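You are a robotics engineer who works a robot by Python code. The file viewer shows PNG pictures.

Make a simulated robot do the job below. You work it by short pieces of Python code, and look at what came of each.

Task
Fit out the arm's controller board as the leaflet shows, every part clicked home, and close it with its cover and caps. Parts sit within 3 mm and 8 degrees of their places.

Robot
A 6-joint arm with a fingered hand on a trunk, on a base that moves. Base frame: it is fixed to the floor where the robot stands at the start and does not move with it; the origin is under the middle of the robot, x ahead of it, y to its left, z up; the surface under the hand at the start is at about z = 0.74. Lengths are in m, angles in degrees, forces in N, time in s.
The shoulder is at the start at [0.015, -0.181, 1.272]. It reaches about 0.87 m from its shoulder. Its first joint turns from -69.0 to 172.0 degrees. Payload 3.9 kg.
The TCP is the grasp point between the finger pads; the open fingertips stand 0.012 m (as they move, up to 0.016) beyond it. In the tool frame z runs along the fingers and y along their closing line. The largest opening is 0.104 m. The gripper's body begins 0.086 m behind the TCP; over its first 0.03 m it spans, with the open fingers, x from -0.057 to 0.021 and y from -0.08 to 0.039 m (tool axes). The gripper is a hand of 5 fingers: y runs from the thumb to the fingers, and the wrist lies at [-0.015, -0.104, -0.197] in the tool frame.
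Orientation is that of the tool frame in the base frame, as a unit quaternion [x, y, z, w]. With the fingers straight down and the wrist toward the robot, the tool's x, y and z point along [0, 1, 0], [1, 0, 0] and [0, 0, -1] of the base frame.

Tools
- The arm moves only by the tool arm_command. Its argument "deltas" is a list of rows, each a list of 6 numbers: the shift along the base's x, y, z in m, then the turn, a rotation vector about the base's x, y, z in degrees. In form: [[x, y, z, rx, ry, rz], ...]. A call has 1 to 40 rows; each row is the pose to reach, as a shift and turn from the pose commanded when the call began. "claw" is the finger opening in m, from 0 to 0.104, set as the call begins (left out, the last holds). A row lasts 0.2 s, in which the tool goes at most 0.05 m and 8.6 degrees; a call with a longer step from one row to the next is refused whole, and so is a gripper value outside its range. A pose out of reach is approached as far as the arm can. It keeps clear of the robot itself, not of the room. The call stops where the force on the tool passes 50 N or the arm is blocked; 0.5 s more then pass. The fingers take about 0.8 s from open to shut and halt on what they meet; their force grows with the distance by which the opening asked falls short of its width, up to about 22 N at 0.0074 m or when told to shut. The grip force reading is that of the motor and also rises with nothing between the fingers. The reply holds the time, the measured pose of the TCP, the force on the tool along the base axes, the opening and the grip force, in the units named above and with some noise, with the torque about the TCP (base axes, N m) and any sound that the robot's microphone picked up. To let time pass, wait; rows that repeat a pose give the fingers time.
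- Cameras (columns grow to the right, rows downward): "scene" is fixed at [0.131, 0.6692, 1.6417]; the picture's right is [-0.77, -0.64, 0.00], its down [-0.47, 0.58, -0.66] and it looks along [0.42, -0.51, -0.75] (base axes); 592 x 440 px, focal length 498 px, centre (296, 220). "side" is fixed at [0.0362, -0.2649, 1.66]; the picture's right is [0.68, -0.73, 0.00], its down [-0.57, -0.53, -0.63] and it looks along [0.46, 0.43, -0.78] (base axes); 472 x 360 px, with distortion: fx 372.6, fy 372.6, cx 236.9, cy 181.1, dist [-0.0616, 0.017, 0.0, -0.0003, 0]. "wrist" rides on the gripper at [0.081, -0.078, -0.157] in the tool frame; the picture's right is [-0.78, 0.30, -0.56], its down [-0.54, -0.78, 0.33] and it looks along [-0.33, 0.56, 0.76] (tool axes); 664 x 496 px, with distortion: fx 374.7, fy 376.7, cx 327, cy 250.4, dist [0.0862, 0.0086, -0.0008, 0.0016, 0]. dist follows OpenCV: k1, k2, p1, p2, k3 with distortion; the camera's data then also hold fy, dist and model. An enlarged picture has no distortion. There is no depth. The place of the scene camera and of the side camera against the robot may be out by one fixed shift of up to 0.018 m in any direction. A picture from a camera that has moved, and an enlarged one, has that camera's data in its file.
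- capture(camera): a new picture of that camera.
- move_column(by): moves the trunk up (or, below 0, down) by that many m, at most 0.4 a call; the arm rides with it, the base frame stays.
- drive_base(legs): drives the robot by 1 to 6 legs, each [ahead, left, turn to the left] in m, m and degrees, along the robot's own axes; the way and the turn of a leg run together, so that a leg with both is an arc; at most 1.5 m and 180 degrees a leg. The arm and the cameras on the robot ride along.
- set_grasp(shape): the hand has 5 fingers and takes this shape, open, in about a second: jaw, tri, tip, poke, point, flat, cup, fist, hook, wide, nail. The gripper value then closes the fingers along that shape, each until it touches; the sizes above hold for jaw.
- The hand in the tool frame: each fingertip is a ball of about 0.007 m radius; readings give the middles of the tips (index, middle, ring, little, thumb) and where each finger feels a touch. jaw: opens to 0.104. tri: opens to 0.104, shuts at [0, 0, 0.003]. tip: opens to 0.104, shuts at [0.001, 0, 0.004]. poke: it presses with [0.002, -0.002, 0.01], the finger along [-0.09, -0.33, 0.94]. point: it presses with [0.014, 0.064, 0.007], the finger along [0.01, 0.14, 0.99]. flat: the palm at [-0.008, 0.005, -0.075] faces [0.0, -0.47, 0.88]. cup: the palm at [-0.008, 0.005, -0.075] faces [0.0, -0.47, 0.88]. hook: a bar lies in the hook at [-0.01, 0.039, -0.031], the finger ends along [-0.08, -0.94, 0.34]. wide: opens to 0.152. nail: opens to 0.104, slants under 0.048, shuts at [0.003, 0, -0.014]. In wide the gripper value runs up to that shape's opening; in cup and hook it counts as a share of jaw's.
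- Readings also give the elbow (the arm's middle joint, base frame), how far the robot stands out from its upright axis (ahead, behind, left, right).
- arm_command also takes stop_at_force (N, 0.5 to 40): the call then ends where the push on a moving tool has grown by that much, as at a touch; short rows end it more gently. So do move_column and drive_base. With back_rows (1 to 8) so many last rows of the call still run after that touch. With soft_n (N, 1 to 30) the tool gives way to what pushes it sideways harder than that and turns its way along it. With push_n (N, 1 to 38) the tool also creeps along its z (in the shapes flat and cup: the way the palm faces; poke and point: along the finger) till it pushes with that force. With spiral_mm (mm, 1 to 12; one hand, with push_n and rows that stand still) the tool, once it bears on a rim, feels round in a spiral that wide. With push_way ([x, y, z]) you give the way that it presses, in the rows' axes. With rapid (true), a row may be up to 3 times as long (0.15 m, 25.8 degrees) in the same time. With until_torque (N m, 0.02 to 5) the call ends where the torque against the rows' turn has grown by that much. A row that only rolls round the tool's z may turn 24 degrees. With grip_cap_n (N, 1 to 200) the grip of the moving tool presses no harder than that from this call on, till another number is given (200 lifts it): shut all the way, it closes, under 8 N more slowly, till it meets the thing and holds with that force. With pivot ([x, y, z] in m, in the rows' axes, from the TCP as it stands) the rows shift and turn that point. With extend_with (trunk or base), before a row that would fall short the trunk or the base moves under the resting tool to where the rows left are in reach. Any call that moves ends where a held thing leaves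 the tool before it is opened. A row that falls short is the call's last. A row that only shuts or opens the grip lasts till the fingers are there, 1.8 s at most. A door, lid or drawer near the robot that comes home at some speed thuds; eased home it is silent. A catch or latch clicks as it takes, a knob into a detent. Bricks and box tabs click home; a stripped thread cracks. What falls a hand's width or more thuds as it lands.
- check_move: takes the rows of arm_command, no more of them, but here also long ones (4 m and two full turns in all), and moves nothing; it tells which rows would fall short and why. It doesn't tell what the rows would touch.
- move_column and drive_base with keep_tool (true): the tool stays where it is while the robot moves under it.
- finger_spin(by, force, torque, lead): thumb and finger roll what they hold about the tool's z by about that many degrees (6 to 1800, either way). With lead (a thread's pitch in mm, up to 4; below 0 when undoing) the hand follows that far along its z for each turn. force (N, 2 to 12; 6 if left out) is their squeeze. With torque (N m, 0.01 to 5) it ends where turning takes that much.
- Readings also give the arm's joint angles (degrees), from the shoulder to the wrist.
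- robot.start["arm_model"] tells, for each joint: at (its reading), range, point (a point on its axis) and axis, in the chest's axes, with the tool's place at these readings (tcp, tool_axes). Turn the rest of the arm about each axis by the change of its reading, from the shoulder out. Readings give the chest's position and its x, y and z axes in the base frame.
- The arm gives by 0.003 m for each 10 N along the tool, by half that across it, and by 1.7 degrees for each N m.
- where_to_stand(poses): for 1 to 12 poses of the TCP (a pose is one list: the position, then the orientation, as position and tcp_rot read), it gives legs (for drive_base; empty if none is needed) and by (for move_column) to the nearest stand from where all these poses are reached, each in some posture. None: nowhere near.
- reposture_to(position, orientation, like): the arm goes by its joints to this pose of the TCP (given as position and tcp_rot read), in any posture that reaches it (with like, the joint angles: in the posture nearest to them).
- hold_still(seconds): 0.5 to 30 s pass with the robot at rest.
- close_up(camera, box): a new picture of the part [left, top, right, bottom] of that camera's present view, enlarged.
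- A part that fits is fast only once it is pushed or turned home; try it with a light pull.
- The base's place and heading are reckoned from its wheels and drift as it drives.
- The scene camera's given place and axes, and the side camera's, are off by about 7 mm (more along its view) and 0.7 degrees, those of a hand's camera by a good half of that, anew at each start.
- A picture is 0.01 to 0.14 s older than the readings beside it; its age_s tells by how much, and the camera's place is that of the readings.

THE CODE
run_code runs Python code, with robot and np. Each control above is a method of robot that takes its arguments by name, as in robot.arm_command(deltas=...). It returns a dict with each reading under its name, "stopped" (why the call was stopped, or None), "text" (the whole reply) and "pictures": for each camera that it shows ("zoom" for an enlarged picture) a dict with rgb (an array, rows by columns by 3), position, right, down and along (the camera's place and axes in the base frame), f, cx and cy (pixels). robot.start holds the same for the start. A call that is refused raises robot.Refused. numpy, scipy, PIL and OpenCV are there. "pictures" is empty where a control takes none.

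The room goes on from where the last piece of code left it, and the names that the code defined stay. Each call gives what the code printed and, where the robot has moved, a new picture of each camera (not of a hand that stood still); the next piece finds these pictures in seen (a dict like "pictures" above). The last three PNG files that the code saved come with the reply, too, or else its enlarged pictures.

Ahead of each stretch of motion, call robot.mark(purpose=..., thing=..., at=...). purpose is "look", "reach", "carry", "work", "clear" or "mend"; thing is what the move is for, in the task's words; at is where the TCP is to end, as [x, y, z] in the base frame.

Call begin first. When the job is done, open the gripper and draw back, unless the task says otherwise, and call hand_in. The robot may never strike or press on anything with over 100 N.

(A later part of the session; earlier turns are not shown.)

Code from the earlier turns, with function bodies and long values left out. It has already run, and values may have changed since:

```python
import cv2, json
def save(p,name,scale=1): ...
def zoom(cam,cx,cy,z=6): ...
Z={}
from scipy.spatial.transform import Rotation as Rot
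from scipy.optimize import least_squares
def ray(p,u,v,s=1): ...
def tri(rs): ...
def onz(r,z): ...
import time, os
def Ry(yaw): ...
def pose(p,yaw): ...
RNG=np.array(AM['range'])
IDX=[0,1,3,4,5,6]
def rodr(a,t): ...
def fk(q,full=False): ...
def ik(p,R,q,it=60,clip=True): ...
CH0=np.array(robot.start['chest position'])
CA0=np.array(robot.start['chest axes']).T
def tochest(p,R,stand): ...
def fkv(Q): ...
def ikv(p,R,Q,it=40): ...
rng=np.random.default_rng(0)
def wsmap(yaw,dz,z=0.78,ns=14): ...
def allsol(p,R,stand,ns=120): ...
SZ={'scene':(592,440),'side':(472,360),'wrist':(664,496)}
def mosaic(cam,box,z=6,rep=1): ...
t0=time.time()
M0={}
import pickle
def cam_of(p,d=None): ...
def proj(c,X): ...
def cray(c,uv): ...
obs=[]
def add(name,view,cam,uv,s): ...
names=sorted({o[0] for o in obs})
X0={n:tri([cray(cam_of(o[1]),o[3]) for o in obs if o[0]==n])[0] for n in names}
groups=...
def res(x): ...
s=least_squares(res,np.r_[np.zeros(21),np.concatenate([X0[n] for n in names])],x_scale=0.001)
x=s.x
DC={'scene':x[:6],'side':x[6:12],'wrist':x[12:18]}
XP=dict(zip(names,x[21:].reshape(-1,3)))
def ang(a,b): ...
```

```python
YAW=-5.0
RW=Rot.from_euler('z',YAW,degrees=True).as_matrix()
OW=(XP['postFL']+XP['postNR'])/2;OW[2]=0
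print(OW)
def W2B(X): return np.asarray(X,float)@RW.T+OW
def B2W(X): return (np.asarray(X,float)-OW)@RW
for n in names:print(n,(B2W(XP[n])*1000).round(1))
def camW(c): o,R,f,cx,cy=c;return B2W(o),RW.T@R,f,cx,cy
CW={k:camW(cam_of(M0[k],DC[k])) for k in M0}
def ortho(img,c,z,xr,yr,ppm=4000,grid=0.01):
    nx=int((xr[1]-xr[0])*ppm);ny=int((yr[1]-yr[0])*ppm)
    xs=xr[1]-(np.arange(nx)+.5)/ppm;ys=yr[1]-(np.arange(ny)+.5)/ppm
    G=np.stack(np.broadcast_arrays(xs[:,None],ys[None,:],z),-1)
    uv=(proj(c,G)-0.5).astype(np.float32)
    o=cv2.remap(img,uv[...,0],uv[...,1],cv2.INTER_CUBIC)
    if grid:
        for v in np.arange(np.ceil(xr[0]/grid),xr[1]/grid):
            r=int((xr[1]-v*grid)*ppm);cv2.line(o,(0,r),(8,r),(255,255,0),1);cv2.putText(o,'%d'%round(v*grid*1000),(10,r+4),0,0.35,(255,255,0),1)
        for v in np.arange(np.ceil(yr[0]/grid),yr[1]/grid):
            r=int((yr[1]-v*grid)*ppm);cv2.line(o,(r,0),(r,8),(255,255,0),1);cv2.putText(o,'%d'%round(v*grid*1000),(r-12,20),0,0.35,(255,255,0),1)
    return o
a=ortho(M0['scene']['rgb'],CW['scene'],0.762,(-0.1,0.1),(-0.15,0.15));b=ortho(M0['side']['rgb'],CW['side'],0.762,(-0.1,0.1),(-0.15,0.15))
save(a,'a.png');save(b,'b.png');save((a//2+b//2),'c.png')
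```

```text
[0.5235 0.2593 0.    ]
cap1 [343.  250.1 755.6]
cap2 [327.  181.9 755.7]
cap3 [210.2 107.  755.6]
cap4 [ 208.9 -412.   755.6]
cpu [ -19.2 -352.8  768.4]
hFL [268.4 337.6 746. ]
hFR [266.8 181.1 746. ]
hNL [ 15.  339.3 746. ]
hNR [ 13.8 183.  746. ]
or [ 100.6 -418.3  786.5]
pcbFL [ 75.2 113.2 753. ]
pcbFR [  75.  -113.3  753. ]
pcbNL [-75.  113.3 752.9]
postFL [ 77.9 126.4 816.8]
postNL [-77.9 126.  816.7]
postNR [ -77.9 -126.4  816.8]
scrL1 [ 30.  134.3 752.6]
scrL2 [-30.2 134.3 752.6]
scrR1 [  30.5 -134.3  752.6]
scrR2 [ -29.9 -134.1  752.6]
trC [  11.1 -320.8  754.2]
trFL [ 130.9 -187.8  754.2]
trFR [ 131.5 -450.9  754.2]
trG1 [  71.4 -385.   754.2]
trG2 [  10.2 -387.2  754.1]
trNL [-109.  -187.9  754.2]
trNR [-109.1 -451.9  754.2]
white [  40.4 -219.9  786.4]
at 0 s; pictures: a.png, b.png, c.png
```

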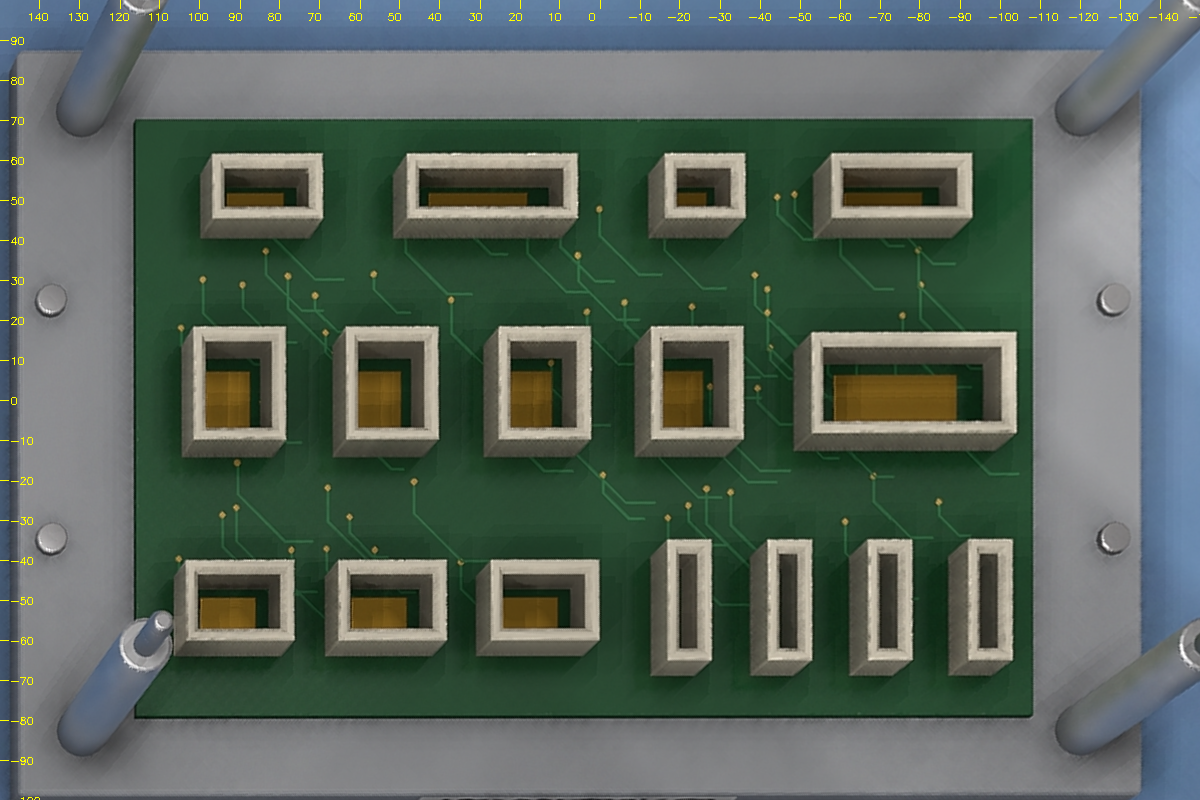

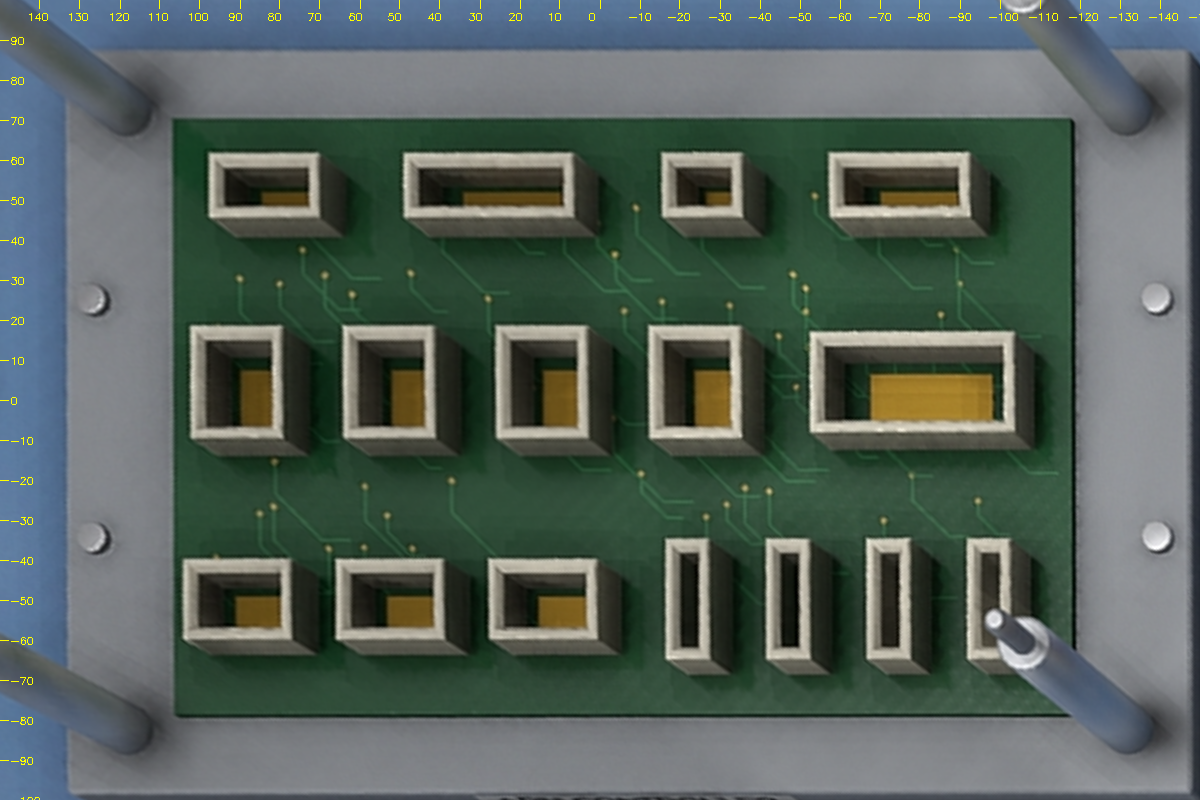

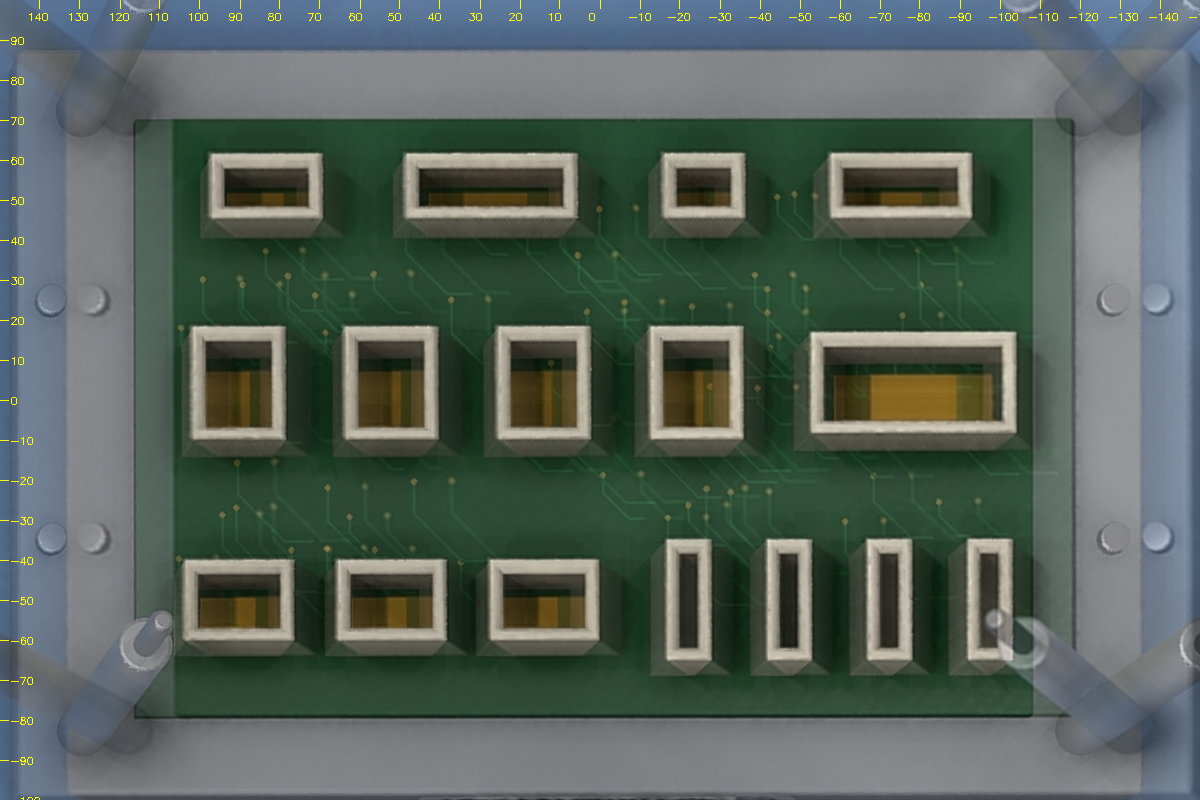

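```python
from scipy import ndimage as ndi
ZR=0.7627
def rims(img,c,z,ppm=8000):
    xr,yr=(-0.072,0.068),(-0.108,0.108)
    o=ortho(img,c,z,xr,yr,ppm,grid=0).astype(float)
    m=o.min(2)>135
    L,n=ndi.label(m);out=[]
    for i,sl in enumerate(ndi.find_objects(L)):
        mm=ndi.binary_fill_holes(L[sl]==i+1)
        if mm.sum()<5000:continue
        rows=mm.sum(1);cols=mm.sum(0)
        h=np.median(cols);w=np.median(rows)
        r,c_=ndi.center_of_mass(mm)
        hole=mm&~(L[sl]==i+1)
        hh=np.median(hole.sum(0)[hole.sum(0)>0]) if hole.any() else 0;hw=np.median(hole.sum(1)[hole.sum(1)>0]) if hole.any() else 0
        out.append([xr[1]-(sl[0].start+r+.5)/ppm,yr[1]-(sl[1].start+c_+.5)/ppm,h/ppm,w/ppm,hh/ppm,hw/ppm])
    out.sort(key=lambda a:(-round(a[0]/0.05),-a[1]))
    return np.array(out)
ra=rims(M0['scene']['rgb'],CW['scene'],ZR);rb=rims(M0['side']['rgb'],CW['side'],ZR)
print((ra*1000).round(2));print((rb*1000).round(2))
xr,yr=(-0.115,0.14),(-0.46,-0.18)
a=ortho(M0['scene']['rgb'],CW['scene'],0.7542,xr,yr);b=ortho(M0['side']['rgb'],CW['side'],0.7542,xr,yr)
save(a,'a.png');save(b,'b.png')
```

```text
[[ 53.18  83.36  15.88  27.38  10.12  22.12]
 [ 53.22  27.2   16.    42.5   10.    37.  ]
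 [ 53.25 -25.98  16.    19.88  10.    14.25]
 [ 53.26 -75.11  16.    35.    10.    29.38]
 [  3.96  90.34  27.94  22.88  22.19  17.5 ]
 [  3.97  52.18  28.    22.88  22.    17.38]
 [  4.03  14.1   28.    22.88  22.25  17.38]
 [  4.02 -24.01  28.    22.88  22.    17.25]
 [  4.08 -78.15  25.    51.    18.88  45.  ]
 [-50.28  90.1   19.88  26.62  14.5   21.62]
 [-50.33  52.1   20.    26.88  14.    21.5 ]
 [-50.3   14.03  20.    26.88  14.12  21.5 ]
 [-50.26 -22.08  30.    10.88  24.5    5.5 ]
 [-50.29 -47.13  30.    10.88  24.12   5.38]
 [-50.24 -72.21  30.    10.88  24.38   5.38]
 [-50.16 -97.25  30.    10.88  24.     5.38]]
[[ 53.28  83.66  15.75  27.    10.5   23.5 ]
 [ 53.37  27.54  15.75  42.    10.5   38.5 ]
 [ 53.39 -25.81  15.75  19.5   10.38  16.  ]
 [ 53.4  -75.15  16.    34.75  10.25  30.62]
 [  4.18  90.56  27.62  22.25  22.5   18.88]
 [  4.16  52.42  27.62  22.38  22.38  18.88]
 [  4.16  14.2   27.75  22.5   22.38  18.75]
 [  4.11 -24.09  28.    22.75  22.12  18.5 ]
 [  4.19 -78.28  24.94  50.88  19.12  46.12]
 [-50.12  90.37  19.75  26.38  14.5   23.  ]
 [-50.11  52.16  19.75  26.38  14.5   23.  ]
 [-50.09  13.92  19.75  26.5   14.5   22.88]
 [-50.22 -22.14  30.    10.38  24.5    6.75]
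 [-50.13 -47.27  30.    10.5   24.25   6.75]
 [-50.05 -72.4   29.88  10.62  24.38   6.62]
 [-51.3  -98.24   5.56   4.     0.     0.  ]]
at 0 s; pictures: a.png, b.png
```

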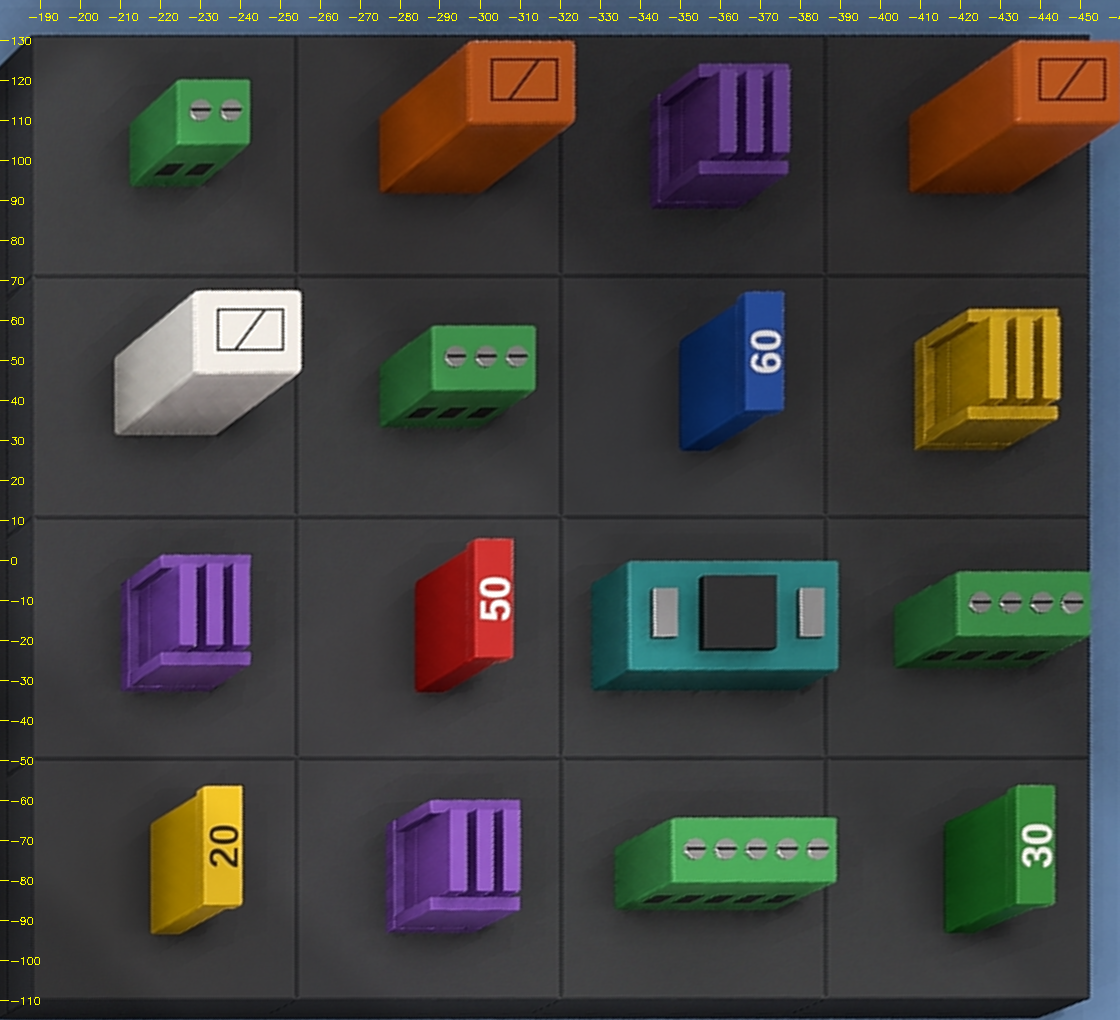

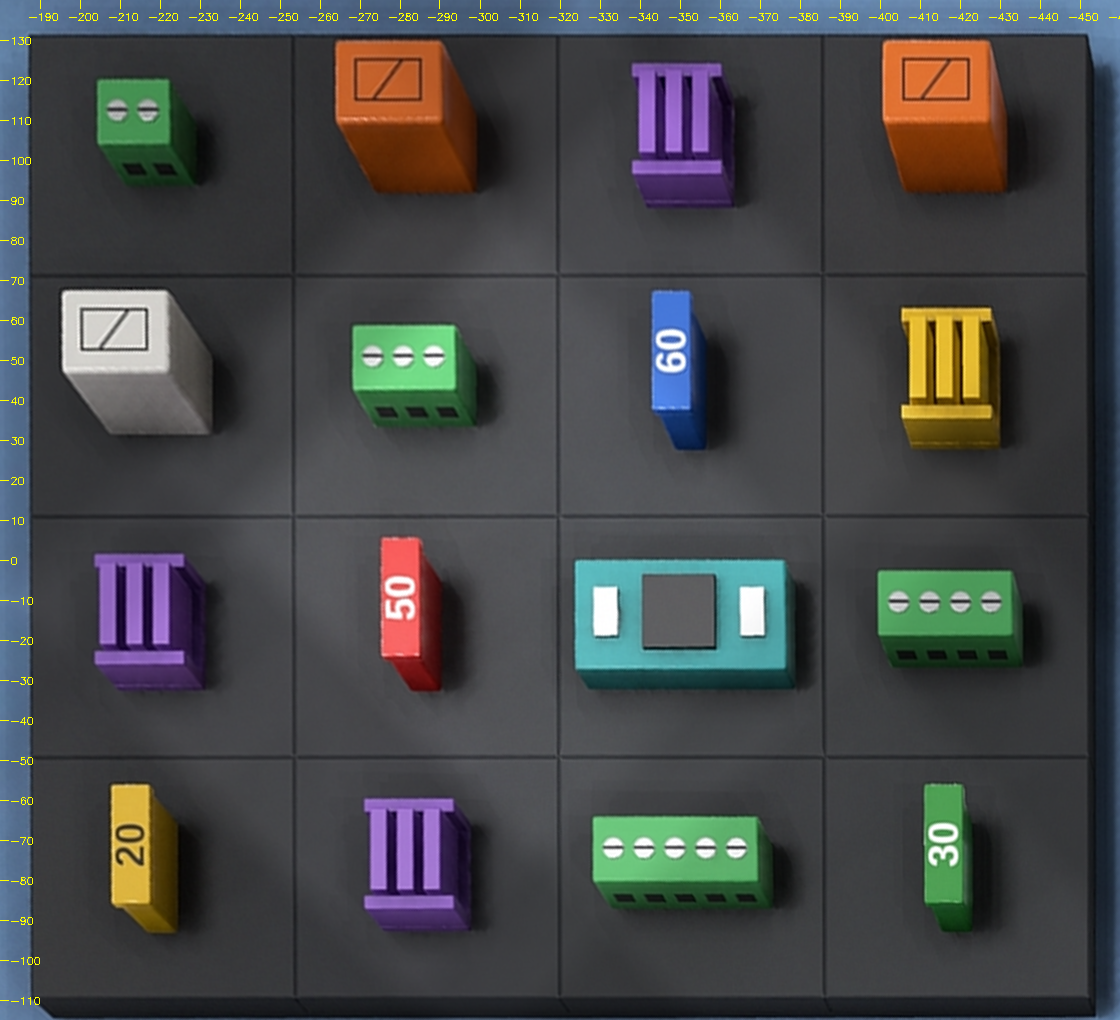

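```python
SOCK={'T3':(53.3,83.4),'T5':(53.3,27.3),'T2':(53.3,-25.9),'T4':(53.3,-75.1),'D1':(4.05,90.3),'D2':(4.05,52.2),'D3':(4.05,14.1),'D4':(4.05,-24.0),'CPU':(4.1,-78.2),
'R1':(-50.2,90.2),'R2':(-50.2,52.1),'R3':(-50.2,14.0),'Fy':(-50.2,-22.1),'Fb':(-50.2,-47.2),'Fg':(-50.2,-72.25),'Fr':(-50.2,-97.3)}
SOCK={k:np.array(v)/1000 for k,v in SOCK.items()}
def cell(i,j): return np.array([0.1011-0.0601*i,-0.2208-0.0661*j])
POCK={'T2':cell(0,0),'R1':cell(0,1),'D4':cell(0,2),'R3':cell(0,3),'R2':cell(1,0),'T3':cell(1,1),'Fb':cell(1,2),'D2':cell(1,3),'D1':cell(2,0),'Fr':cell(2,1),'CPU':cell(2,2),'T4':cell(2,3),'Fy':cell(3,0),'D3':cell(3,1),'T5':cell(3,2),'Fg':cell(3,3)}
keyW=[[*POCK[k],z] for k in('R3','Fg','Fy','T2') for z in(0.765,0.84)]+[[*SOCK[k],z] for k in('T3','R1','Fr','T4') for z in(0.775,0.84)]
keyB=W2B(keyW)
print(keyB[::2])
qn=np.array([10,15,0,80,15,-50,0.])
def evalstands(stands,PB,Rs):
    pcs=[];Rcs=[]
    for st in stands:
        for p,R in zip(PB,Rs):
            a,b=tochest(p,R,st);pcs.append(a);Rcs.append(b)
    Q,e=ikv(np.array(pcs),np.array(Rcs),np.tile(qn,(len(pcs),1)),30)
    return Q.reshape(len(stands),len(PB),7),e.reshape(len(stands),len(PB))
for dz in(0.04,0,-0.05,-0.1,-0.15):
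    stands=[(bx,by,h,dz) for bx in np.arange(-0.1,0.126,0.025) for by in np.arange(0.15,0.6,0.025) for h in range(-10,61,10)]
    Q,e=evalstands(stands,keyB,[Ry(YAW)]*len(keyB))
    marg=np.minimum(np.minimum(Q-RNG[:,0],RNG[:,1]-Q)[:,:,IDX].min(2)-5,np.minimum(Q[:,:,1]+8,(Q[:,:,3]-25)))
    sc=np.where(e.max(1)<5e-4,marg.min(1),-100-e.max(1)*1000)
    print('dz',dz)
    for i in np.argsort(-sc)[:5]: print('  ',np.round(stands[i],3),round(sc[i],1),Q[i].min(0).round(0),Q[i].max(0).round(0))
```

```text
[[ 0.5876 -0.167   0.765 ]
 [ 0.408  -0.1513  0.765 ]
 [ 0.4253  0.0462  0.765 ]
 [ 0.6049  0.0305  0.765 ]
 [ 0.5838  0.3377  0.775 ]
 [ 0.4813  0.3535  0.775 ]
 [ 0.465   0.1667  0.775 ]
 [ 0.57    0.1798  0.775 ]]
dz 0.04
   [-0.075  0.25  20.     0.04 ] -102.1 [-44. -22.   0.  11. -47. -69. -19.] [ 49.  71.   0. 109.  41. -26.  80.]
   [-0.075  0.275 20.     0.04 ] -112.2 [-51. -20.   0.   2. -42. -69. -45.] [ 58.  77.   0. 109.  54. -18.  95.]
   [-0.05  0.3  20.    0.04] -113.7 [-57. -21.   0.  17. -40. -70. -31.] [ 39.  81.   0. 113.  53.  -8. 136.]
   [-0.05  0.25 20.    0.04] -123.4 [-61. -23.   0.  32. -47. -69.  -3.] [ 38.  84.   0. 113.  38. -18. 126.]
   [-0.05   0.275 20.     0.04 ] -125.4 [-56. -23.   0.  35. -43. -70. -13.] [ 35.  77.   0. 113.  44. -15. 108.]
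dz 0
   [-0.1    0.225 20.     0.   ] -123.4 [-48. -23.   0.  18. -45. -75.  -5.] [ 51.  83.   0. 110.  32. -27.  90.]
   [-0.025  0.375 10.     0.   ] -133.9 [-55. -23.   0.  39. -35. -76. -22.] [ 39.  88.   0. 116.  50.   2. 131.]
   [-0.05  0.35 10.    0.  ] -141.2 [-39. -23.   0.  32. -37. -75. -22.] [ 46.  79.   0. 113.  45. -20.  53.]
   [-0.075  0.25  20.     0.   ] -146.1 [-51. -23.   0.  35. -43. -76.  -2.] [ 42.  80.   0. 115.  37. -24.  87.]
   [-0.075  0.325 10.     0.   ] -147.9 [-20. -23.   0.  20. -39. -74. -25.] [ 55.  64.   0. 109.  43. -38.  39.]
dz -0.05
   [-0.1    0.325 10.    -0.05 ] -148.1 [-17. -23.   0.   2. -37. -81. -33.] [ 76.  71.   0. 110.  49. -40.  35.]
   [-0.1   0.3  10.   -0.05] -162.6 [-15. -23.   0.  29. -40. -81. -17.] [ 55.  68.   0. 110.  44. -45.  40.]
   [-0.075  0.375 10.    -0.05 ] -163.2 [-53. -23.   0.   2. -32. -83. -39.] [ 74. 102.   0. 113.  57.  -3.  55.]
   [-0.025  0.4   10.    -0.05 ] -165.3 [-39. -23.   0.   2. -89. -84. -51.] [ 66.  83.   0. 120.  51.  21. 172.]
   [-0.1   0.35 10.   -0.05] -165.4 [-18. -23.   0.   2. -33. -82. -33.] [ 72.  73.   0. 109.  54. -37.  31.]
dz -0.1
   [-0.1   0.35 10.   -0.1 ] -164.2 [-44. -23.   0.   9. -34. -90. -29.] [ 73. 108.   0. 115.  68. -11.  50.]
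   [-0.025  0.45   0.    -0.1  ] -170.9 [ -8. -23.   0.   2. -31. -92. -44.] [ 78.  77.   0. 116.  75. -43.  26.]
   [-0.1    0.325 10.    -0.1  ] -171.7 [-42. -23.   0.   2. -37. -90. -32.] [ 71. 105.   0. 115.  57. -16.  58.]
   [-0.     0.475  0.    -0.1  ] -173.4 [-35. -23.   0.   2. -28. -91. -47.] [ 78. 100.   0. 119. 104. -18.  42.]
   [-0.1  0.3 10.  -0.1] -182.9 [-44. -23.   0.  19. -40. -90. -21.] [ 59. 107.   0. 115.  52. -15.  65.]
dz -0.15
   [-0.025  0.475  0.    -0.15 ] -169.2 [-14. -23.   0.   2. -29. -99. -45.] [ 84.  90.   0. 118.  92. -38.  33.]
   [-0.     0.475  0.    -0.15 ] -169.9 [-45. -23.   0.   2. -31. -99. -48.] [ 83. 108.   0. 123. 142. -13.  43.]
   [-0.05  0.45  0.   -0.15] -176.1 [  7. -23.   0.   2. -31. -99. -41.] [ 84.  72.   0. 115.  70. -56.  23.]
   [-0.075  0.425  0.    -0.15 ] -178.1 [ 13. -23.   0.   2. -32. -97. -38.] [ 84.  62.   0. 111.  60. -56.  16.]
   [-0.1   0.4   0.   -0.15] -181.6 [ 19. -23.   0.   2. -33. -95. -34.] [ 84.  54.   0. 107.  52. -54.  19.]
at 0 s; pictures: none, as the robot has not moved
```

```python
t0=time.time()
r=robot.where_to_stand(poses=[pose([0.5,-0.3,0.77],0)]);print(r.keys(),r['text'],time.time()-t0)
t0=time.time()
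r=robot.where_to_stand(poses=[pose([0.5,-0.1,0.77],0)]);print(r['text'],time.time()-t0)
S0=robot.start
def rows_to(p,R,frm=None):
    p0=np.array(S0['position']);R_=Rot.from_quat(S0['tcp_rot']).as_matrix()
    return list(np.array(p)-p0)+list(np.degrees(Rot.from_matrix(R@R_.T).as_rotvec()))
for p in ([0.5,-0.3,0.77],[0.5,-0.15,0.77],[0.5,-0.05,0.77],[0.5,-0.3,0.9]):
    t0=time.time();r=robot.check_move(deltas=[rows_to(p,Ry(0))]);print(p,r['text'],time.time()-t0)
```

```text
dict_keys(['stopped', 'text', 'legs', 'by', 'pictures']) legs: []
by: 0.0 0.35712671279907227
legs: [[0.0, 0.15, 0.0]]
by: 0.0 0.3728342056274414
[0.5, -0.3, 0.77] would fall short: row 1 (row 1: joint 1 at its end (1 is at the shoulder); short by 0.101 m and 0.0 degrees; another posture of the arm reaches the last pose; with extend_with the robot looks for a place from which the rows are in reach)
fingertips at the last pose, as now bent (base frame): [[0.557, -0.293, 0.768], [0.558, -0.31, 0.767], [0.558, -0.327, 0.771], [0.556, -0.342, 0.79], [0.44, -0.299, 0.769]] 0.2141256332397461
[0.5, -0.15, 0.77] would fall short: row 1 (row 1: joint 2 at its end (1 is at the shoulder); short by 0.19 m and 0.0 degrees; the last pose is in reach with the trunk moved by -0.25 m; with extend_with the robot looks for a place from which the rows are in reach)
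fingertips at the last pose, as now bent (base frame): [[0.557, -0.143, 0.768], [0.558, -0.16, 0.767], [0.558, -0.177, 0.771], [0.556, -0.192, 0.79], [0.44, -0.149, 0.769]] 0.2826511859893799
[0.5, -0.05, 0.77] would fall short: row 1 (row 1: joint 2 at its end (1 is at the shoulder); short by 0.273 m and 0.0 degrees; no clear posture reaches the last pose from here; it does with the base 0.0 m ahead and 0.2 to the left; with extend_with the robot looks for a place from which the rows are in reach)
fingertips at the last pose, as now bent (base frame): [[0.557, -0.043, 0.768], [0.558, -0.06, 0.767], [0.558, -0.077, 0.771], [0.556, -0.092, 0.79], [0.44, -0.049, 0.769]] 0.5923209190368652
[0.5, -0.3, 0.9] every row is in reach
fingertips at the last pose, as now bent (base frame): [[0.557, -0.293, 0.898], [0.558, -0.31, 0.897], [0.558, -0.327, 0.901], [0.556, -0.342, 0.92], [0.44, -0.299, 0.899]] 0.1947002410888672
at 0 s; pictures: scene, wrist, side
```

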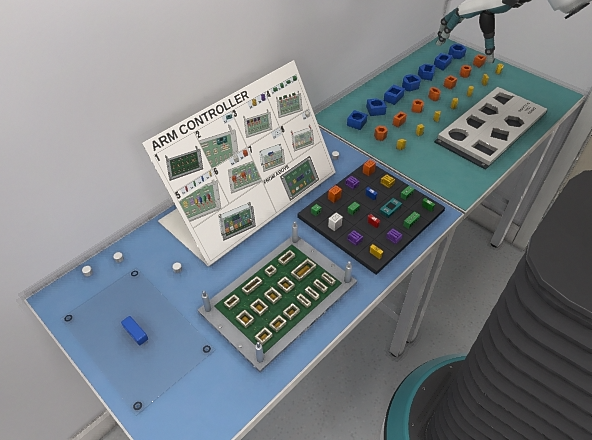

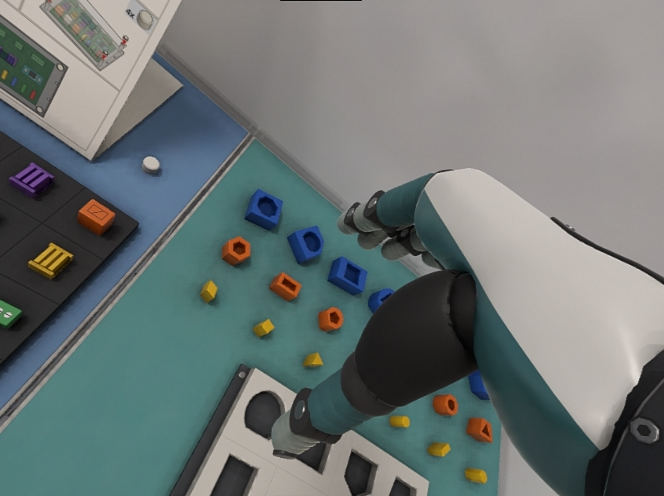

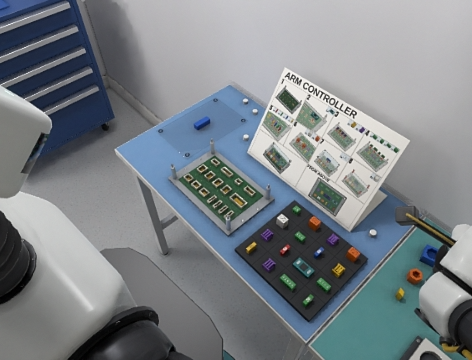

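```python
def okpose(p,R):
    r=robot.where_to_stand(poses=[list(map(float,p))+list(map(float,Rot.from_matrix(R).as_quat()))])
    return r['legs'],r['by']
def omap(yaw,z,xs,ys):
    print('yaw',yaw,'z',z)
    for x in xs:
        s='%.2f'%x
        for y in ys:
            l,b=okpose([x,y,z],Ry(yaw))
            q,e=ik(*tochest([x,y,z],Ry(yaw),(0,0,0,0)),qn)
            s+=('   #' if b==0 else '%4d'%round(b*100)) if l==[] else '   .'
            s+='(%3d)'%q[1] if e<1e-3 else '(   )'
        print(s)
    print('    '+''.join('%4d     '%round(y*100) for y in ys))
t0=time.time()
omap(-5,0.77,np.arange(0.7,0.29,-0.05),[-0.05,-0.1,-0.15,-0.2,-0.25,-0.3,-0.55,-0.6,-0.65,-0.7,-0.75])
print(time.time()-t0)
```

```text
yaw -5 z 0.77
0.70   .(   ) -30(   ) -30(   ) -30(   ) -30(   ) -30(   )   .(   )   .(   )   .(   )   .(   )   .(   )
0.65   .(-17)   .(-13) -20( -8) -20( -3) -20(  1) -20(  6)   .(   )   .(   )   .(   )   .(   )   .(   )
0.60   .(-20)   .(-15) -10(-10) -10( -4) -10(  1) -10(  7)   .(   )   .(   )   .(   )   .(   )   .(   )
0.55   .(   )   .(-17)   .(-11) -10( -5) -10(  1) -10(  8) -30( 31)   .(   )   .(   )   .(   )   .(   )
0.50   .(   )   .(-20)   .(-13)   .( -6)   #(  1)   #(  9) -20( 37)   .( 38)   .(   )   .(   )   .(   )
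0.45   .(   )   .(   )   .(-16)   .( -7)   #(  2)   #( 11) -10( 43)   .( 44)   .(   )   .(   )   .(   )
0.40   .(   )   .(   )   .(-18)   .( -8)   #(  2)   #( 13)   .( 50)   .( 51)   .( 51)   .(   )   .(   )
0.35   .(   )   .(   )   .(-22)   .( -9)   #(  3)   #( 16)   .( 58)   .( 59)   .( 58)   .( 54)   .(   )
0.30   .(   )   .(   )   .(   )   .(-11)   #(  3)   #( 18)   #( 67)   .( 69)   .( 67)   .( 61)   .(   )
      -5      -10      -15      -20      -25      -30      -55      -60      -65      -70      -75     
46.35809063911438
at 0 s; pictures: scene, wrist, side
```

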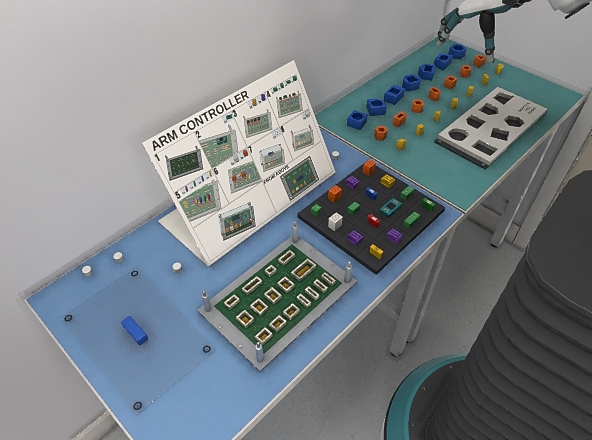

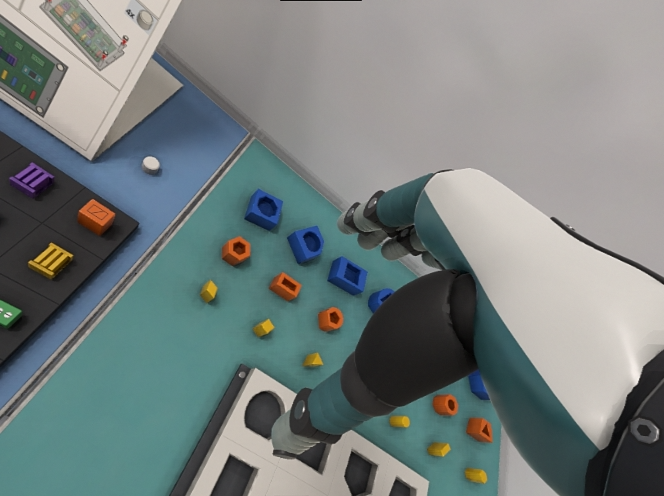

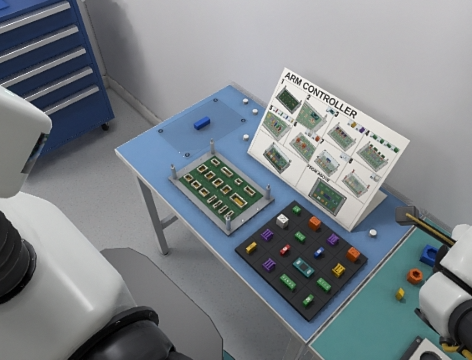

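```python
import re
def orc(p,R):
    t=robot.check_move(deltas=[rows_to(p,R)])['text']
    if 'every row is in reach' in t: return '   *'
    if 'another posture of the arm reaches' in t: return '   #'
    m=re.search(r'trunk moved by (-?[\d.]+)',t)
    if m: return '%4d'%round(float(m.group(1))*100)
    return '   .'
def omap2(yaw,z,xs,ys):
    print('yaw',yaw,'z',z)
    for x in xs:
        s='%.2f'%x
        for y in ys:
            q,e=ik(*tochest([x,y,z],Ry(yaw),(0,0,0,0)),qn)
            s+=orc([x,y,z],Ry(yaw))
            s+='(%3d,%3d,%3d)'%(q[0],q[1],q[3]) if e<1e-3 else '(           )'
        print(s)
    print('    '+''.join('%4d             '%round(y*100) for y in ys))
omap2(-5,0.77,np.arange(0.7,0.34,-0.05),[-0.05,-0.1,-0.15,-0.175,-0.2,-0.225])
omap2(-5,0.77,np.arange(0.6,0.29,-0.05),[-0.5,-0.55,-0.6,-0.65,-0.7])
omap2(-5,0.85,np.arange(0.7,0.34,-0.05),[-0.1,-0.15,-0.175,-0.2,-0.225])
```

```text
yaw -5 z 0.77
0.70  -5(           ) -10(           ) -10(           ) -10(           ) -10(           ) -10(           )
0.65 -15( 43,-17, 29)   #( 41,-13, 37)   #( 39, -8, 41)   #( 39, -6, 42)   #( 39, -3, 43)   #( 39, -1, 43)
0.60   .( 29,-20, 53)   .( 28,-15, 58)   #( 27,-10, 62)   #( 27, -7, 63)   #( 27, -4, 63)   #( 27, -1, 64)
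0.55   .(           )   .( 18,-17, 73)   .( 17,-11, 76)   #( 17, -8, 77)   #( 17, -5, 78)   #( 17, -1, 78)
0.50   .(           )   .(  9,-20, 85)   .(  9,-13, 88)   5(  9,-10, 89)   5(  8, -6, 90)   #(  8, -2, 90)
0.45   .(           ) -15(           )   .(  0,-16, 98)   .(  0,-11, 99) -10(  0, -7,100)  -5(  0, -2,100)
0.40   .(           ) -15(           )   .( -7,-18,106) -15( -7,-13,108) -10( -7, -8,108)   #( -8, -2,109)
0.35   .(           ) -15(           )   .(-16,-22,114) -15(-16,-16,115) -10(-16, -9,116)   #(-16, -3,116)
      -5              -10              -15              -18              -20              -22             
yaw -5 z 0.77
0.60 -10(           ) -15(           ) -25(           ) -20(           ) -30(           )
0.55   #( 30, 29, 50)   #( 46, 31, 23) -15(           ) -25(           ) -25(           )
0.50   #( 16, 33, 68)   #( 22, 37, 55)   #( 39, 38, 29) -20(           ) -15(           )
0.45   #(  3, 39, 80)   #(  7, 43, 70)   #( 16, 44, 55) -10(           ) -20(           )
0.40   #(-10, 46, 89)   #( -6, 50, 81)   #(  0, 51, 69)   #( 13, 51, 50) -15(           )
0.35   #(-24, 54, 96)   #(-22, 58, 88)   #(-16, 59, 78)   #( -4, 58, 62)   #( 22, 54, 29)
0.30   #(-41, 62, 99)   #(-40, 67, 93)   #(-35, 69, 85)   #(-22, 67, 70)   #( -2, 61, 48)
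     -50              -55              -60              -65              -70             
yaw -5 z 0.85
0.70   #( 53,-12, 29)   #( 51, -8, 34)   #( 51, -6, 35)   #( 51, -3, 36)   #( 52, -1, 36)
0.65   #( 39,-15, 56)   #( 38, -9, 59)   #( 38, -7, 60)   #( 38, -4, 61)   #( 38, -1, 61)
0.60   .( 28,-17, 72)   #( 28,-11, 75)   #( 28, -8, 76)   #( 28, -5, 77)   #( 28, -1, 77)
0.55   .( 20,-21, 85)   .( 19,-13, 89)   5( 19,-10, 90)   #( 19, -6, 90)   #( 19, -2, 91)
0.50   .(           )   .( 11,-16,100)   .( 11,-12,101)   #( 11, -7,102)   #( 11, -2,102)
0.45 -15(           )   .(  3,-20,110)   .(  3,-14,111)  -5(  3, -8,112)   #(  3, -3,112)
0.40 -15(           )   .(           ) -10( -4,-17,120)  -5( -4,-10,121)   #( -4, -3,121)
0.35   .(           )   .(           ) -10(-12,-21,128)   #(-12,-13,129)   #(-13, -4,129)
     -10              -15              -18              -20              -22
at 0 s; pictures: scene, wrist, side
```

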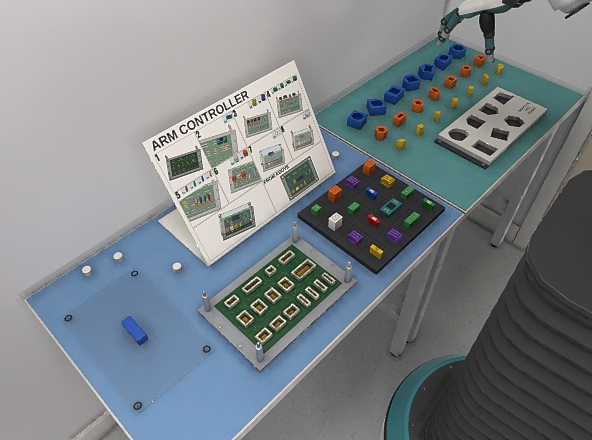

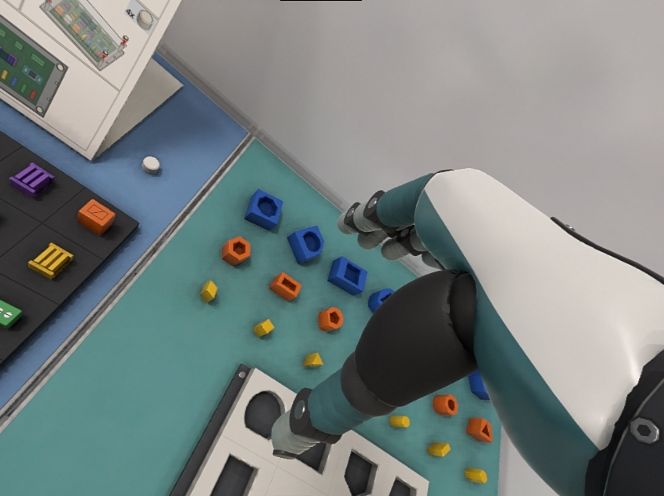

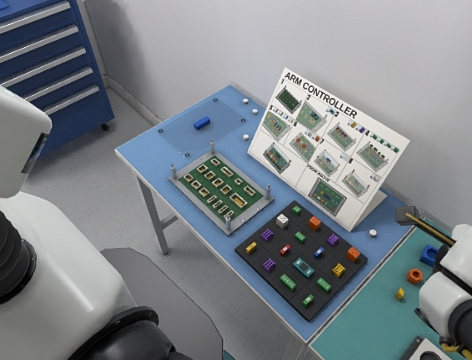

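```python
parts=list(POCK)
def margin(Q,e):
    m=np.minimum(Q-RNG[:,0],RNG[:,1]-Q)[...,IDX].min(-1)-4
    m=np.minimum(m,(Q[...,1]+2+0.33*np.clip(Q[...,0],0,45))*1.5)
    m=np.minimum(m,(Q[...,3]-28)/2)
    m=np.minimum(m,np.abs(Q[...,5])-12)
    return np.where(e<5e-4,m,-50)
PW=[]
for k in parts: PW+=[[*POCK[k],0.765],[*POCK[k],0.83],[*SOCK[k],0.773],[*SOCK[k],0.84]]
PB=W2B(PW)
def evalfast(stands,PB,R):
    pcs=[];Rcs=[]
    for st in stands:
        bx,by,h,dz=st
        Rb=Rot.from_euler('z',h,degrees=True).as_matrix()
        c=np.array([bx,by,0])+Rb@(CH0+[0,0,dz]);Rc=Rb@CA0
        pcs.append((PB-c)@Rc);Rcs.append(np.tile(Rc.T@R,(len(PB),1,1)))
    pcs=np.concatenate(pcs);Rcs=np.concatenate(Rcs)
    Q,e=ikv(pcs,Rcs,np.tile(qn,(len(pcs),1)),16)
    return Q.reshape(len(stands),len(PB),7),e.reshape(len(stands),len(PB))
t0=time.time()
RES={}
for dz in(0,-0.05):
    stands=[(bx,by,h,dz) for bx in np.arange(-0.05,0.151,0.025) for by in np.arange(0.2,0.65,0.025) for h in range(-10,41,10)]
    Q,e=evalfast(stands,PB,Ry(YAW))
    mg=margin(Q,e).reshape(len(stands),16,4)
    RES[dz]=(stands,mg)
    mp=mg.min(2)
    print('dz',dz,'best margin per part',dict(zip(parts,mp.max(0).round(0))))
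    n=(mp>3).sum(1)
    for i in np.argsort(-n-0.01*np.clip(mp,0,10).mean(1))[:6]: print('  ',np.round(stands[i],3),n[i],[k for k,m in zip(parts,mp[i]) if m<=3])
print(time.time()-t0)
```

```text
dz 0 best margin per part {'T2': np.float64(29.0), 'R1': np.float64(12.0), 'D4': np.float64(19.0), 'R3': np.float64(9.0), 'R2': np.float64(21.0), 'T3': np.float64(20.0), 'Fb': np.float64(18.0), 'D2': np.float64(9.0), 'D1': np.float64(21.0), 'Fr': np.float64(27.0), 'CPU': np.float64(22.0), 'T4': np.float64(20.0), 'Fy': np.float64(28.0), 'D3': np.float64(21.0), 'T5': np.float64(17.0), 'Fg': np.float64(16.0)}
   [-0.05   0.425 10.     0.   ] 10 ['R1', 'D4', 'R3', 'R2', 'D2', 'D1']
   [-0.05  0.4  10.    0.  ] 9 ['R1', 'D4', 'R3', 'R2', 'T3', 'D2', 'D1']
   [-0.05   0.475 10.     0.   ] 9 ['T2', 'R1', 'D4', 'R3', 'Fb', 'D2', 'T4']
   [-0.025  0.45  10.     0.   ] 8 ['R1', 'D4', 'R3', 'R2', 'D2', 'D1', 'T5', 'Fg']
   [0.05 0.5  0.   0.  ] 8 ['R1', 'D4', 'R3', 'R2', 'T3', 'D2', 'D1', 'D3']
   [-0.05  0.45 10.    0.  ] 7 ['T2', 'R1', 'D4', 'R3', 'R2', 'Fb', 'D2', 'D1', 'T4']
dz -0.05 best margin per part {'T2': np.float64(28.0), 'R1': np.float64(14.0), 'D4': np.float64(19.0), 'R3': np.float64(10.0), 'R2': np.float64(23.0), 'T3': np.float64(22.0), 'Fb': np.float64(18.0), 'D2': np.float64(9.0), 'D1': np.float64(24.0), 'Fr': np.float64(27.0), 'CPU': np.float64(25.0), 'T4': np.float64(23.0), 'Fy': np.float64(28.0), 'D3': np.float64(24.0), 'T5': np.float64(19.0), 'Fg': np.float64(19.0)}
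   [ 0.     0.475  0.    -0.05 ] 8 ['R1', 'D4', 'R3', 'R2', 'T3', 'D2', 'D1', 'D3']
   [ 0.     0.525  0.    -0.05 ] 8 ['R1', 'D4', 'R3', 'R2', 'Fb', 'D2', 'D1', 'T4']
   [-0.05   0.475 10.    -0.05 ] 8 ['R1', 'D4', 'R3', 'Fb', 'D2', 'Fy', 'D3', 'T5']
   [-0.05  0.45 10.   -0.05] 7 ['R1', 'D4', 'R3', 'R2', 'D2', 'D1', 'D3', 'T5', 'Fg']
   [ 0.    0.5   0.   -0.05] 7 ['R1', 'D4', 'R3', 'R2', 'T3', 'Fb', 'D2', 'D1', 'T4']
   [-0.05   0.425 10.    -0.05 ] 7 ['R1', 'D4', 'R3', 'R2', 'D2', 'D1', 'D3', 'T5', 'Fg']
30.329442739486694
at 0 s; pictures: none, as the robot has not moved
```

```python
import itertools,heapq
PW=[]
for k in parts: PW+=[[*POCK[k],0.765],[*POCK[k],0.82],[*SOCK[k],0.773],[*SOCK[k],0.83]]
PB=W2B(PW)
RES={}
for dz in(0.04,0,-0.05):
    stands=[(bx,by,h,dz) for bx in np.arange(-0.1,0.126,0.025) for by in np.arange(0.25,0.65,0.025) for h in (-5,0,5,10,15,20,25)]
    Q,e=evalfast(stands,PB,Ry(YAW))
    mg=margin(Q,e).reshape(len(stands),16,2,2).min(3)
    RES[dz]=(np.array(stands),mg)
def plan(dz,thr):
    stands,mg=RES[dz];ix={k:i for i,k in enumerate(parts)}
    steps=[[[('CPU','CPU')]],
      [[('D2','D2')]+list(zip(p,('D1','D3','D4'))) for p in itertools.permutations(('D1','D3','D4'))],
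      [[(k,k) for k in('T2','T3','T4','T5')]],[[(k,k) for k in('Fy','Fb','Fg','Fr')]],
      [[('R2','R2')]+list(zip(p,('R1','R3'))) for p in itertools.permutations(('R1','R3'))]]
    n=len(stands);cost=np.zeros(n);hist=[[] for _ in range(n)]
    pen=lambda m:np.where(m>thr,0.002*np.clip(15-m,0,15),1e6)
    for opts in steps:
        best=np.full(n,1e9);bh=[None]*n
        for o in opts:
            for perm in itertools.permutations(o):
                c=cost.copy();src=np.arange(n);sw=[]
                for a,b in perm:
                    for m,ch in((mg[:,ix[a],0],1.0),(mg[:,ix[b],1],1.05)):
                        j=c.argmin();mv=c[j]+ch<c
                        sw.append((j,mv));c=np.where(mv,c[j]+ch,c)+pen(m)
                for i in np.nonzero(c<np.minimum(best,1e5))[0]:
                    best[i]=c[i];k=i;seq=[]
                    for j,mv in sw[::-1]:
                        seq.append(k)
                        if mv[k]:k=j
                    seq=seq[::-1]
                    bh[i]=hist[k]+[(perm[t],seq[2*t],seq[2*t+1]) for t in range(len(perm))]
        cost,hist=best,bh
    i=cost.argmin();print('dz',dz,'thr',thr,'cost',cost[i].round(2))
    for (a,b),s1,s2 in hist[i]: print('  ',a,b,stands[s1][:3],round(mg[s1,ix[a],0]),stands[s2][:3] if s2!=s1 else '',round(mg[s2,ix[b],1]))
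for dz in RES: plan(dz,4)
```

```text
dz 0.04 thr 4 cost 4.16
   CPU CPU [-0.1    0.375 25.   ] 15  23
   D1 D1 [-0.1    0.375 25.   ] 24  16
   D3 D3 [-0.1    0.375 25.   ] 14  21
   D2 D2 [-0.05   0.325 25.   ] 14  6
   D4 D4 [-0.05   0.325 25.   ] 8  16
   T2 T2 [-0.05   0.325 25.   ] 16  21
   T3 T3 [-0.05   0.325 25.   ] 23  11
   T4 T4 [-0.075  0.375 15.   ] 10  15
   T5 T5 [-0.075  0.375 15.   ] 20  10
   Fy Fy [-0.075  0.375 15.   ] 30  8
   Fg Fg [-0.075  0.375 15.   ] 13  18
   Fr Fr [-0.075  0.375 15.   ] 22  22
   Fb Fb [-0.     0.475 25.   ] 6  27
   R2 R2 [-0.     0.475 25.   ] 11  23
   R1 R1 [-0.     0.475 25.   ] 5  13
   R3 R3 [ 0.125  0.45  25.   ] 5  12
dz 0 thr 4 cost 3.14
   CPU CPU [-0.1    0.275 25.   ] 27  24
   D2 D2 [-0.1    0.275 25.   ] 17  8
   D1 D1 [-0.1    0.275 25.   ] 31  4
   D4 D4 [-0.1    0.275 25.   ] 8  17
   D3 D3 [-0.1    0.275 25.   ] 31  12
   T2 T2 [-0.1    0.275 25.   ] 13  16
   T4 T4 [-0.1    0.275 25.   ] 11  19
   T3 T3 [-0.05  0.45 10.  ] 12  11
   T5 T5 [-0.05  0.45 10.  ] 16  19
   Fy Fy [-0.05  0.45 10.  ] 32  16
   Fg Fg [-0.05  0.45 10.  ] 16  27
   Fr Fr [-0.05  0.45 10.  ] 22  33
   Fb Fb [-0.     0.475 20.   ] 12  21
   R2 R2 [-0.     0.475 20.   ] 20  16
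   R1 R1 [-0.     0.475 20.   ] 11  5
   R3 R3 [ 0.075  0.425 25.   ] 9  11
dz -0.05 thr 4 cost 3.16
   CPU CPU [-0.1  0.3 20. ] 30  24
   D2 D2 [-0.1  0.3 20. ] 18  5
   D3 D3 [-0.1  0.3 20. ] 27  9
   D4 D4 [-0.1  0.3 20. ] 10  15
   D1 D1 [-0.05   0.475 10.   ] 29  6
   T2 T2 [-0.05   0.475 10.   ] 7  25
   T3 T3 [-0.05   0.475 10.   ] 15  15
   T4 T4 [-0.05   0.475 10.   ] 4  24
   T5 T5 [-0.05   0.475 10.   ] 4  24
   Fy Fy [-0.05   0.475 10.   ] 25  25
   Fg Fg [-0.05   0.475 10.   ] 11  30
   Fr Fr [-0.05   0.475 10.   ] 25  30
   Fb Fb [-0.1  0.4 25. ] 15  29
   R2 R2 [-0.1  0.4 25. ] 24  18
   R1 R1 [-0.1  0.4 25. ] 7  11
   R3 R3 [-0.   0.4 25. ] 9  15
at 0 s; pictures: none, as the robot has not moved
```

```python
import matplotlib
matplotlib.use('Agg')
import matplotlib.pyplot as plt
def flood(Rrel,z,dz,step=0.0125):
    xs=np.arange(-0.1,0.8,step);ys=np.arange(-0.9,0.1,step)
    G=np.stack(np.broadcast_arrays(xs[:,None],ys[None,:],z),-1)
    pc=(G-CH0-[0,0,dz])@CA0;Rc=CA0.T@Rrel
    Q=np.full((len(xs),len(ys),7),np.nan);done=np.zeros(Q.shape[:2],bool)
    i,j=np.abs(xs-0.45).argmin(),np.abs(ys+0.35).argmin()
    q,e=ik(pc[i,j],Rc,qn);Q[i,j]=q;done[i,j]=True;fr=[(i,j)]
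    while fr:
        nb={}
        for i,j in fr:
            for a,b in((1,0),(-1,0),(0,1),(0,-1)):
                k=(i+a,j+b)
                if 0<=k[0]<len(xs) and 0<=k[1]<len(ys) and not done[k] and k not in nb: nb[k]=Q[i,j]
        if not nb:break
        K=np.array(list(nb));S=np.array(list(nb.values()))
        q,e=ikv(pc[K[:,0],K[:,1]],np.tile(Rc,(len(K),1,1)),S,6)
        ok=(e<3e-4)&(np.abs(q-S).max(1)<15)
        done[K[:,0],K[:,1]]=True
        Q[K[ok,0],K[ok,1]]=q[ok];fr=[tuple(k) for k in K[ok]]
    return xs,ys,Q
def marg2(Q):
    m=margin(np.nan_to_num(Q),np.where(np.isnan(Q[...,0]),1,0));return m
t0=time.time()
FM={}
HS=(0,10,20,30,40);DZ=(0.06,0,-0.06)
fig,ax=plt.subplots(3,5,figsize=(17,10))
for a,dz in enumerate(DZ):
    for b,h in enumerate(HS):
        xs,ys,Q1=flood(Ry(YAW-h),0.768,dz);_,_,Q2=flood(Ry(YAW-h),0.83,dz)
        m=np.minimum(marg2(Q1),marg2(Q2));FM[dz,h]=(xs,ys,m)
        ax[a,b].contourf(ys,xs,m,[-20,0,4,10,20,50],cmap='viridis');ax[a,b].set_aspect(1);ax[a,b].invert_xaxis();ax[a,b].set_title(f'dz {dz} h {h}')
        Rb=Rot.from_euler('z',h,degrees=True).as_matrix()
        P=np.array([W2B([*POCK[k],0]) for k in parts]+[W2B([*SOCK[k],0]) for k in parts])
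        best=None
        for bx in np.arange(-0.25,0.13,0.0125):
            for by in np.arange(0.0,0.7,0.0125):
                L=(P-[bx,by,0])@Rb
                v=ndi.map_coordinates(m,[(L[:,0]-xs[0])/0.0125,(L[:,1]-ys[0])/0.0125],order=1,cval=-50)
                sc=(v>3).sum()+0.01*np.clip(v,-10,10).mean()
                if best is None or sc>best[0]:best=(sc,bx,by,L,v)
        ax[a,b].plot(best[3][:,1],best[3][:,0],'r.')
        print(dz,h,np.round(best[:3],3),[(('p','s')[i//16]+parts[i%16],int(best[4][i])) for i in np.nonzero(best[4]<=3)[0]])
plt.tight_layout();plt.savefig('a.png',dpi=80);print(time.time()-t0)
```

```text
Traceback (most recent call last):
  File "code21", line 2, in <module>
    import matplotlib
ModuleNotFoundError: No module named 'matplotlib'
at 0 s; pictures: none, as the robot has not moved
```

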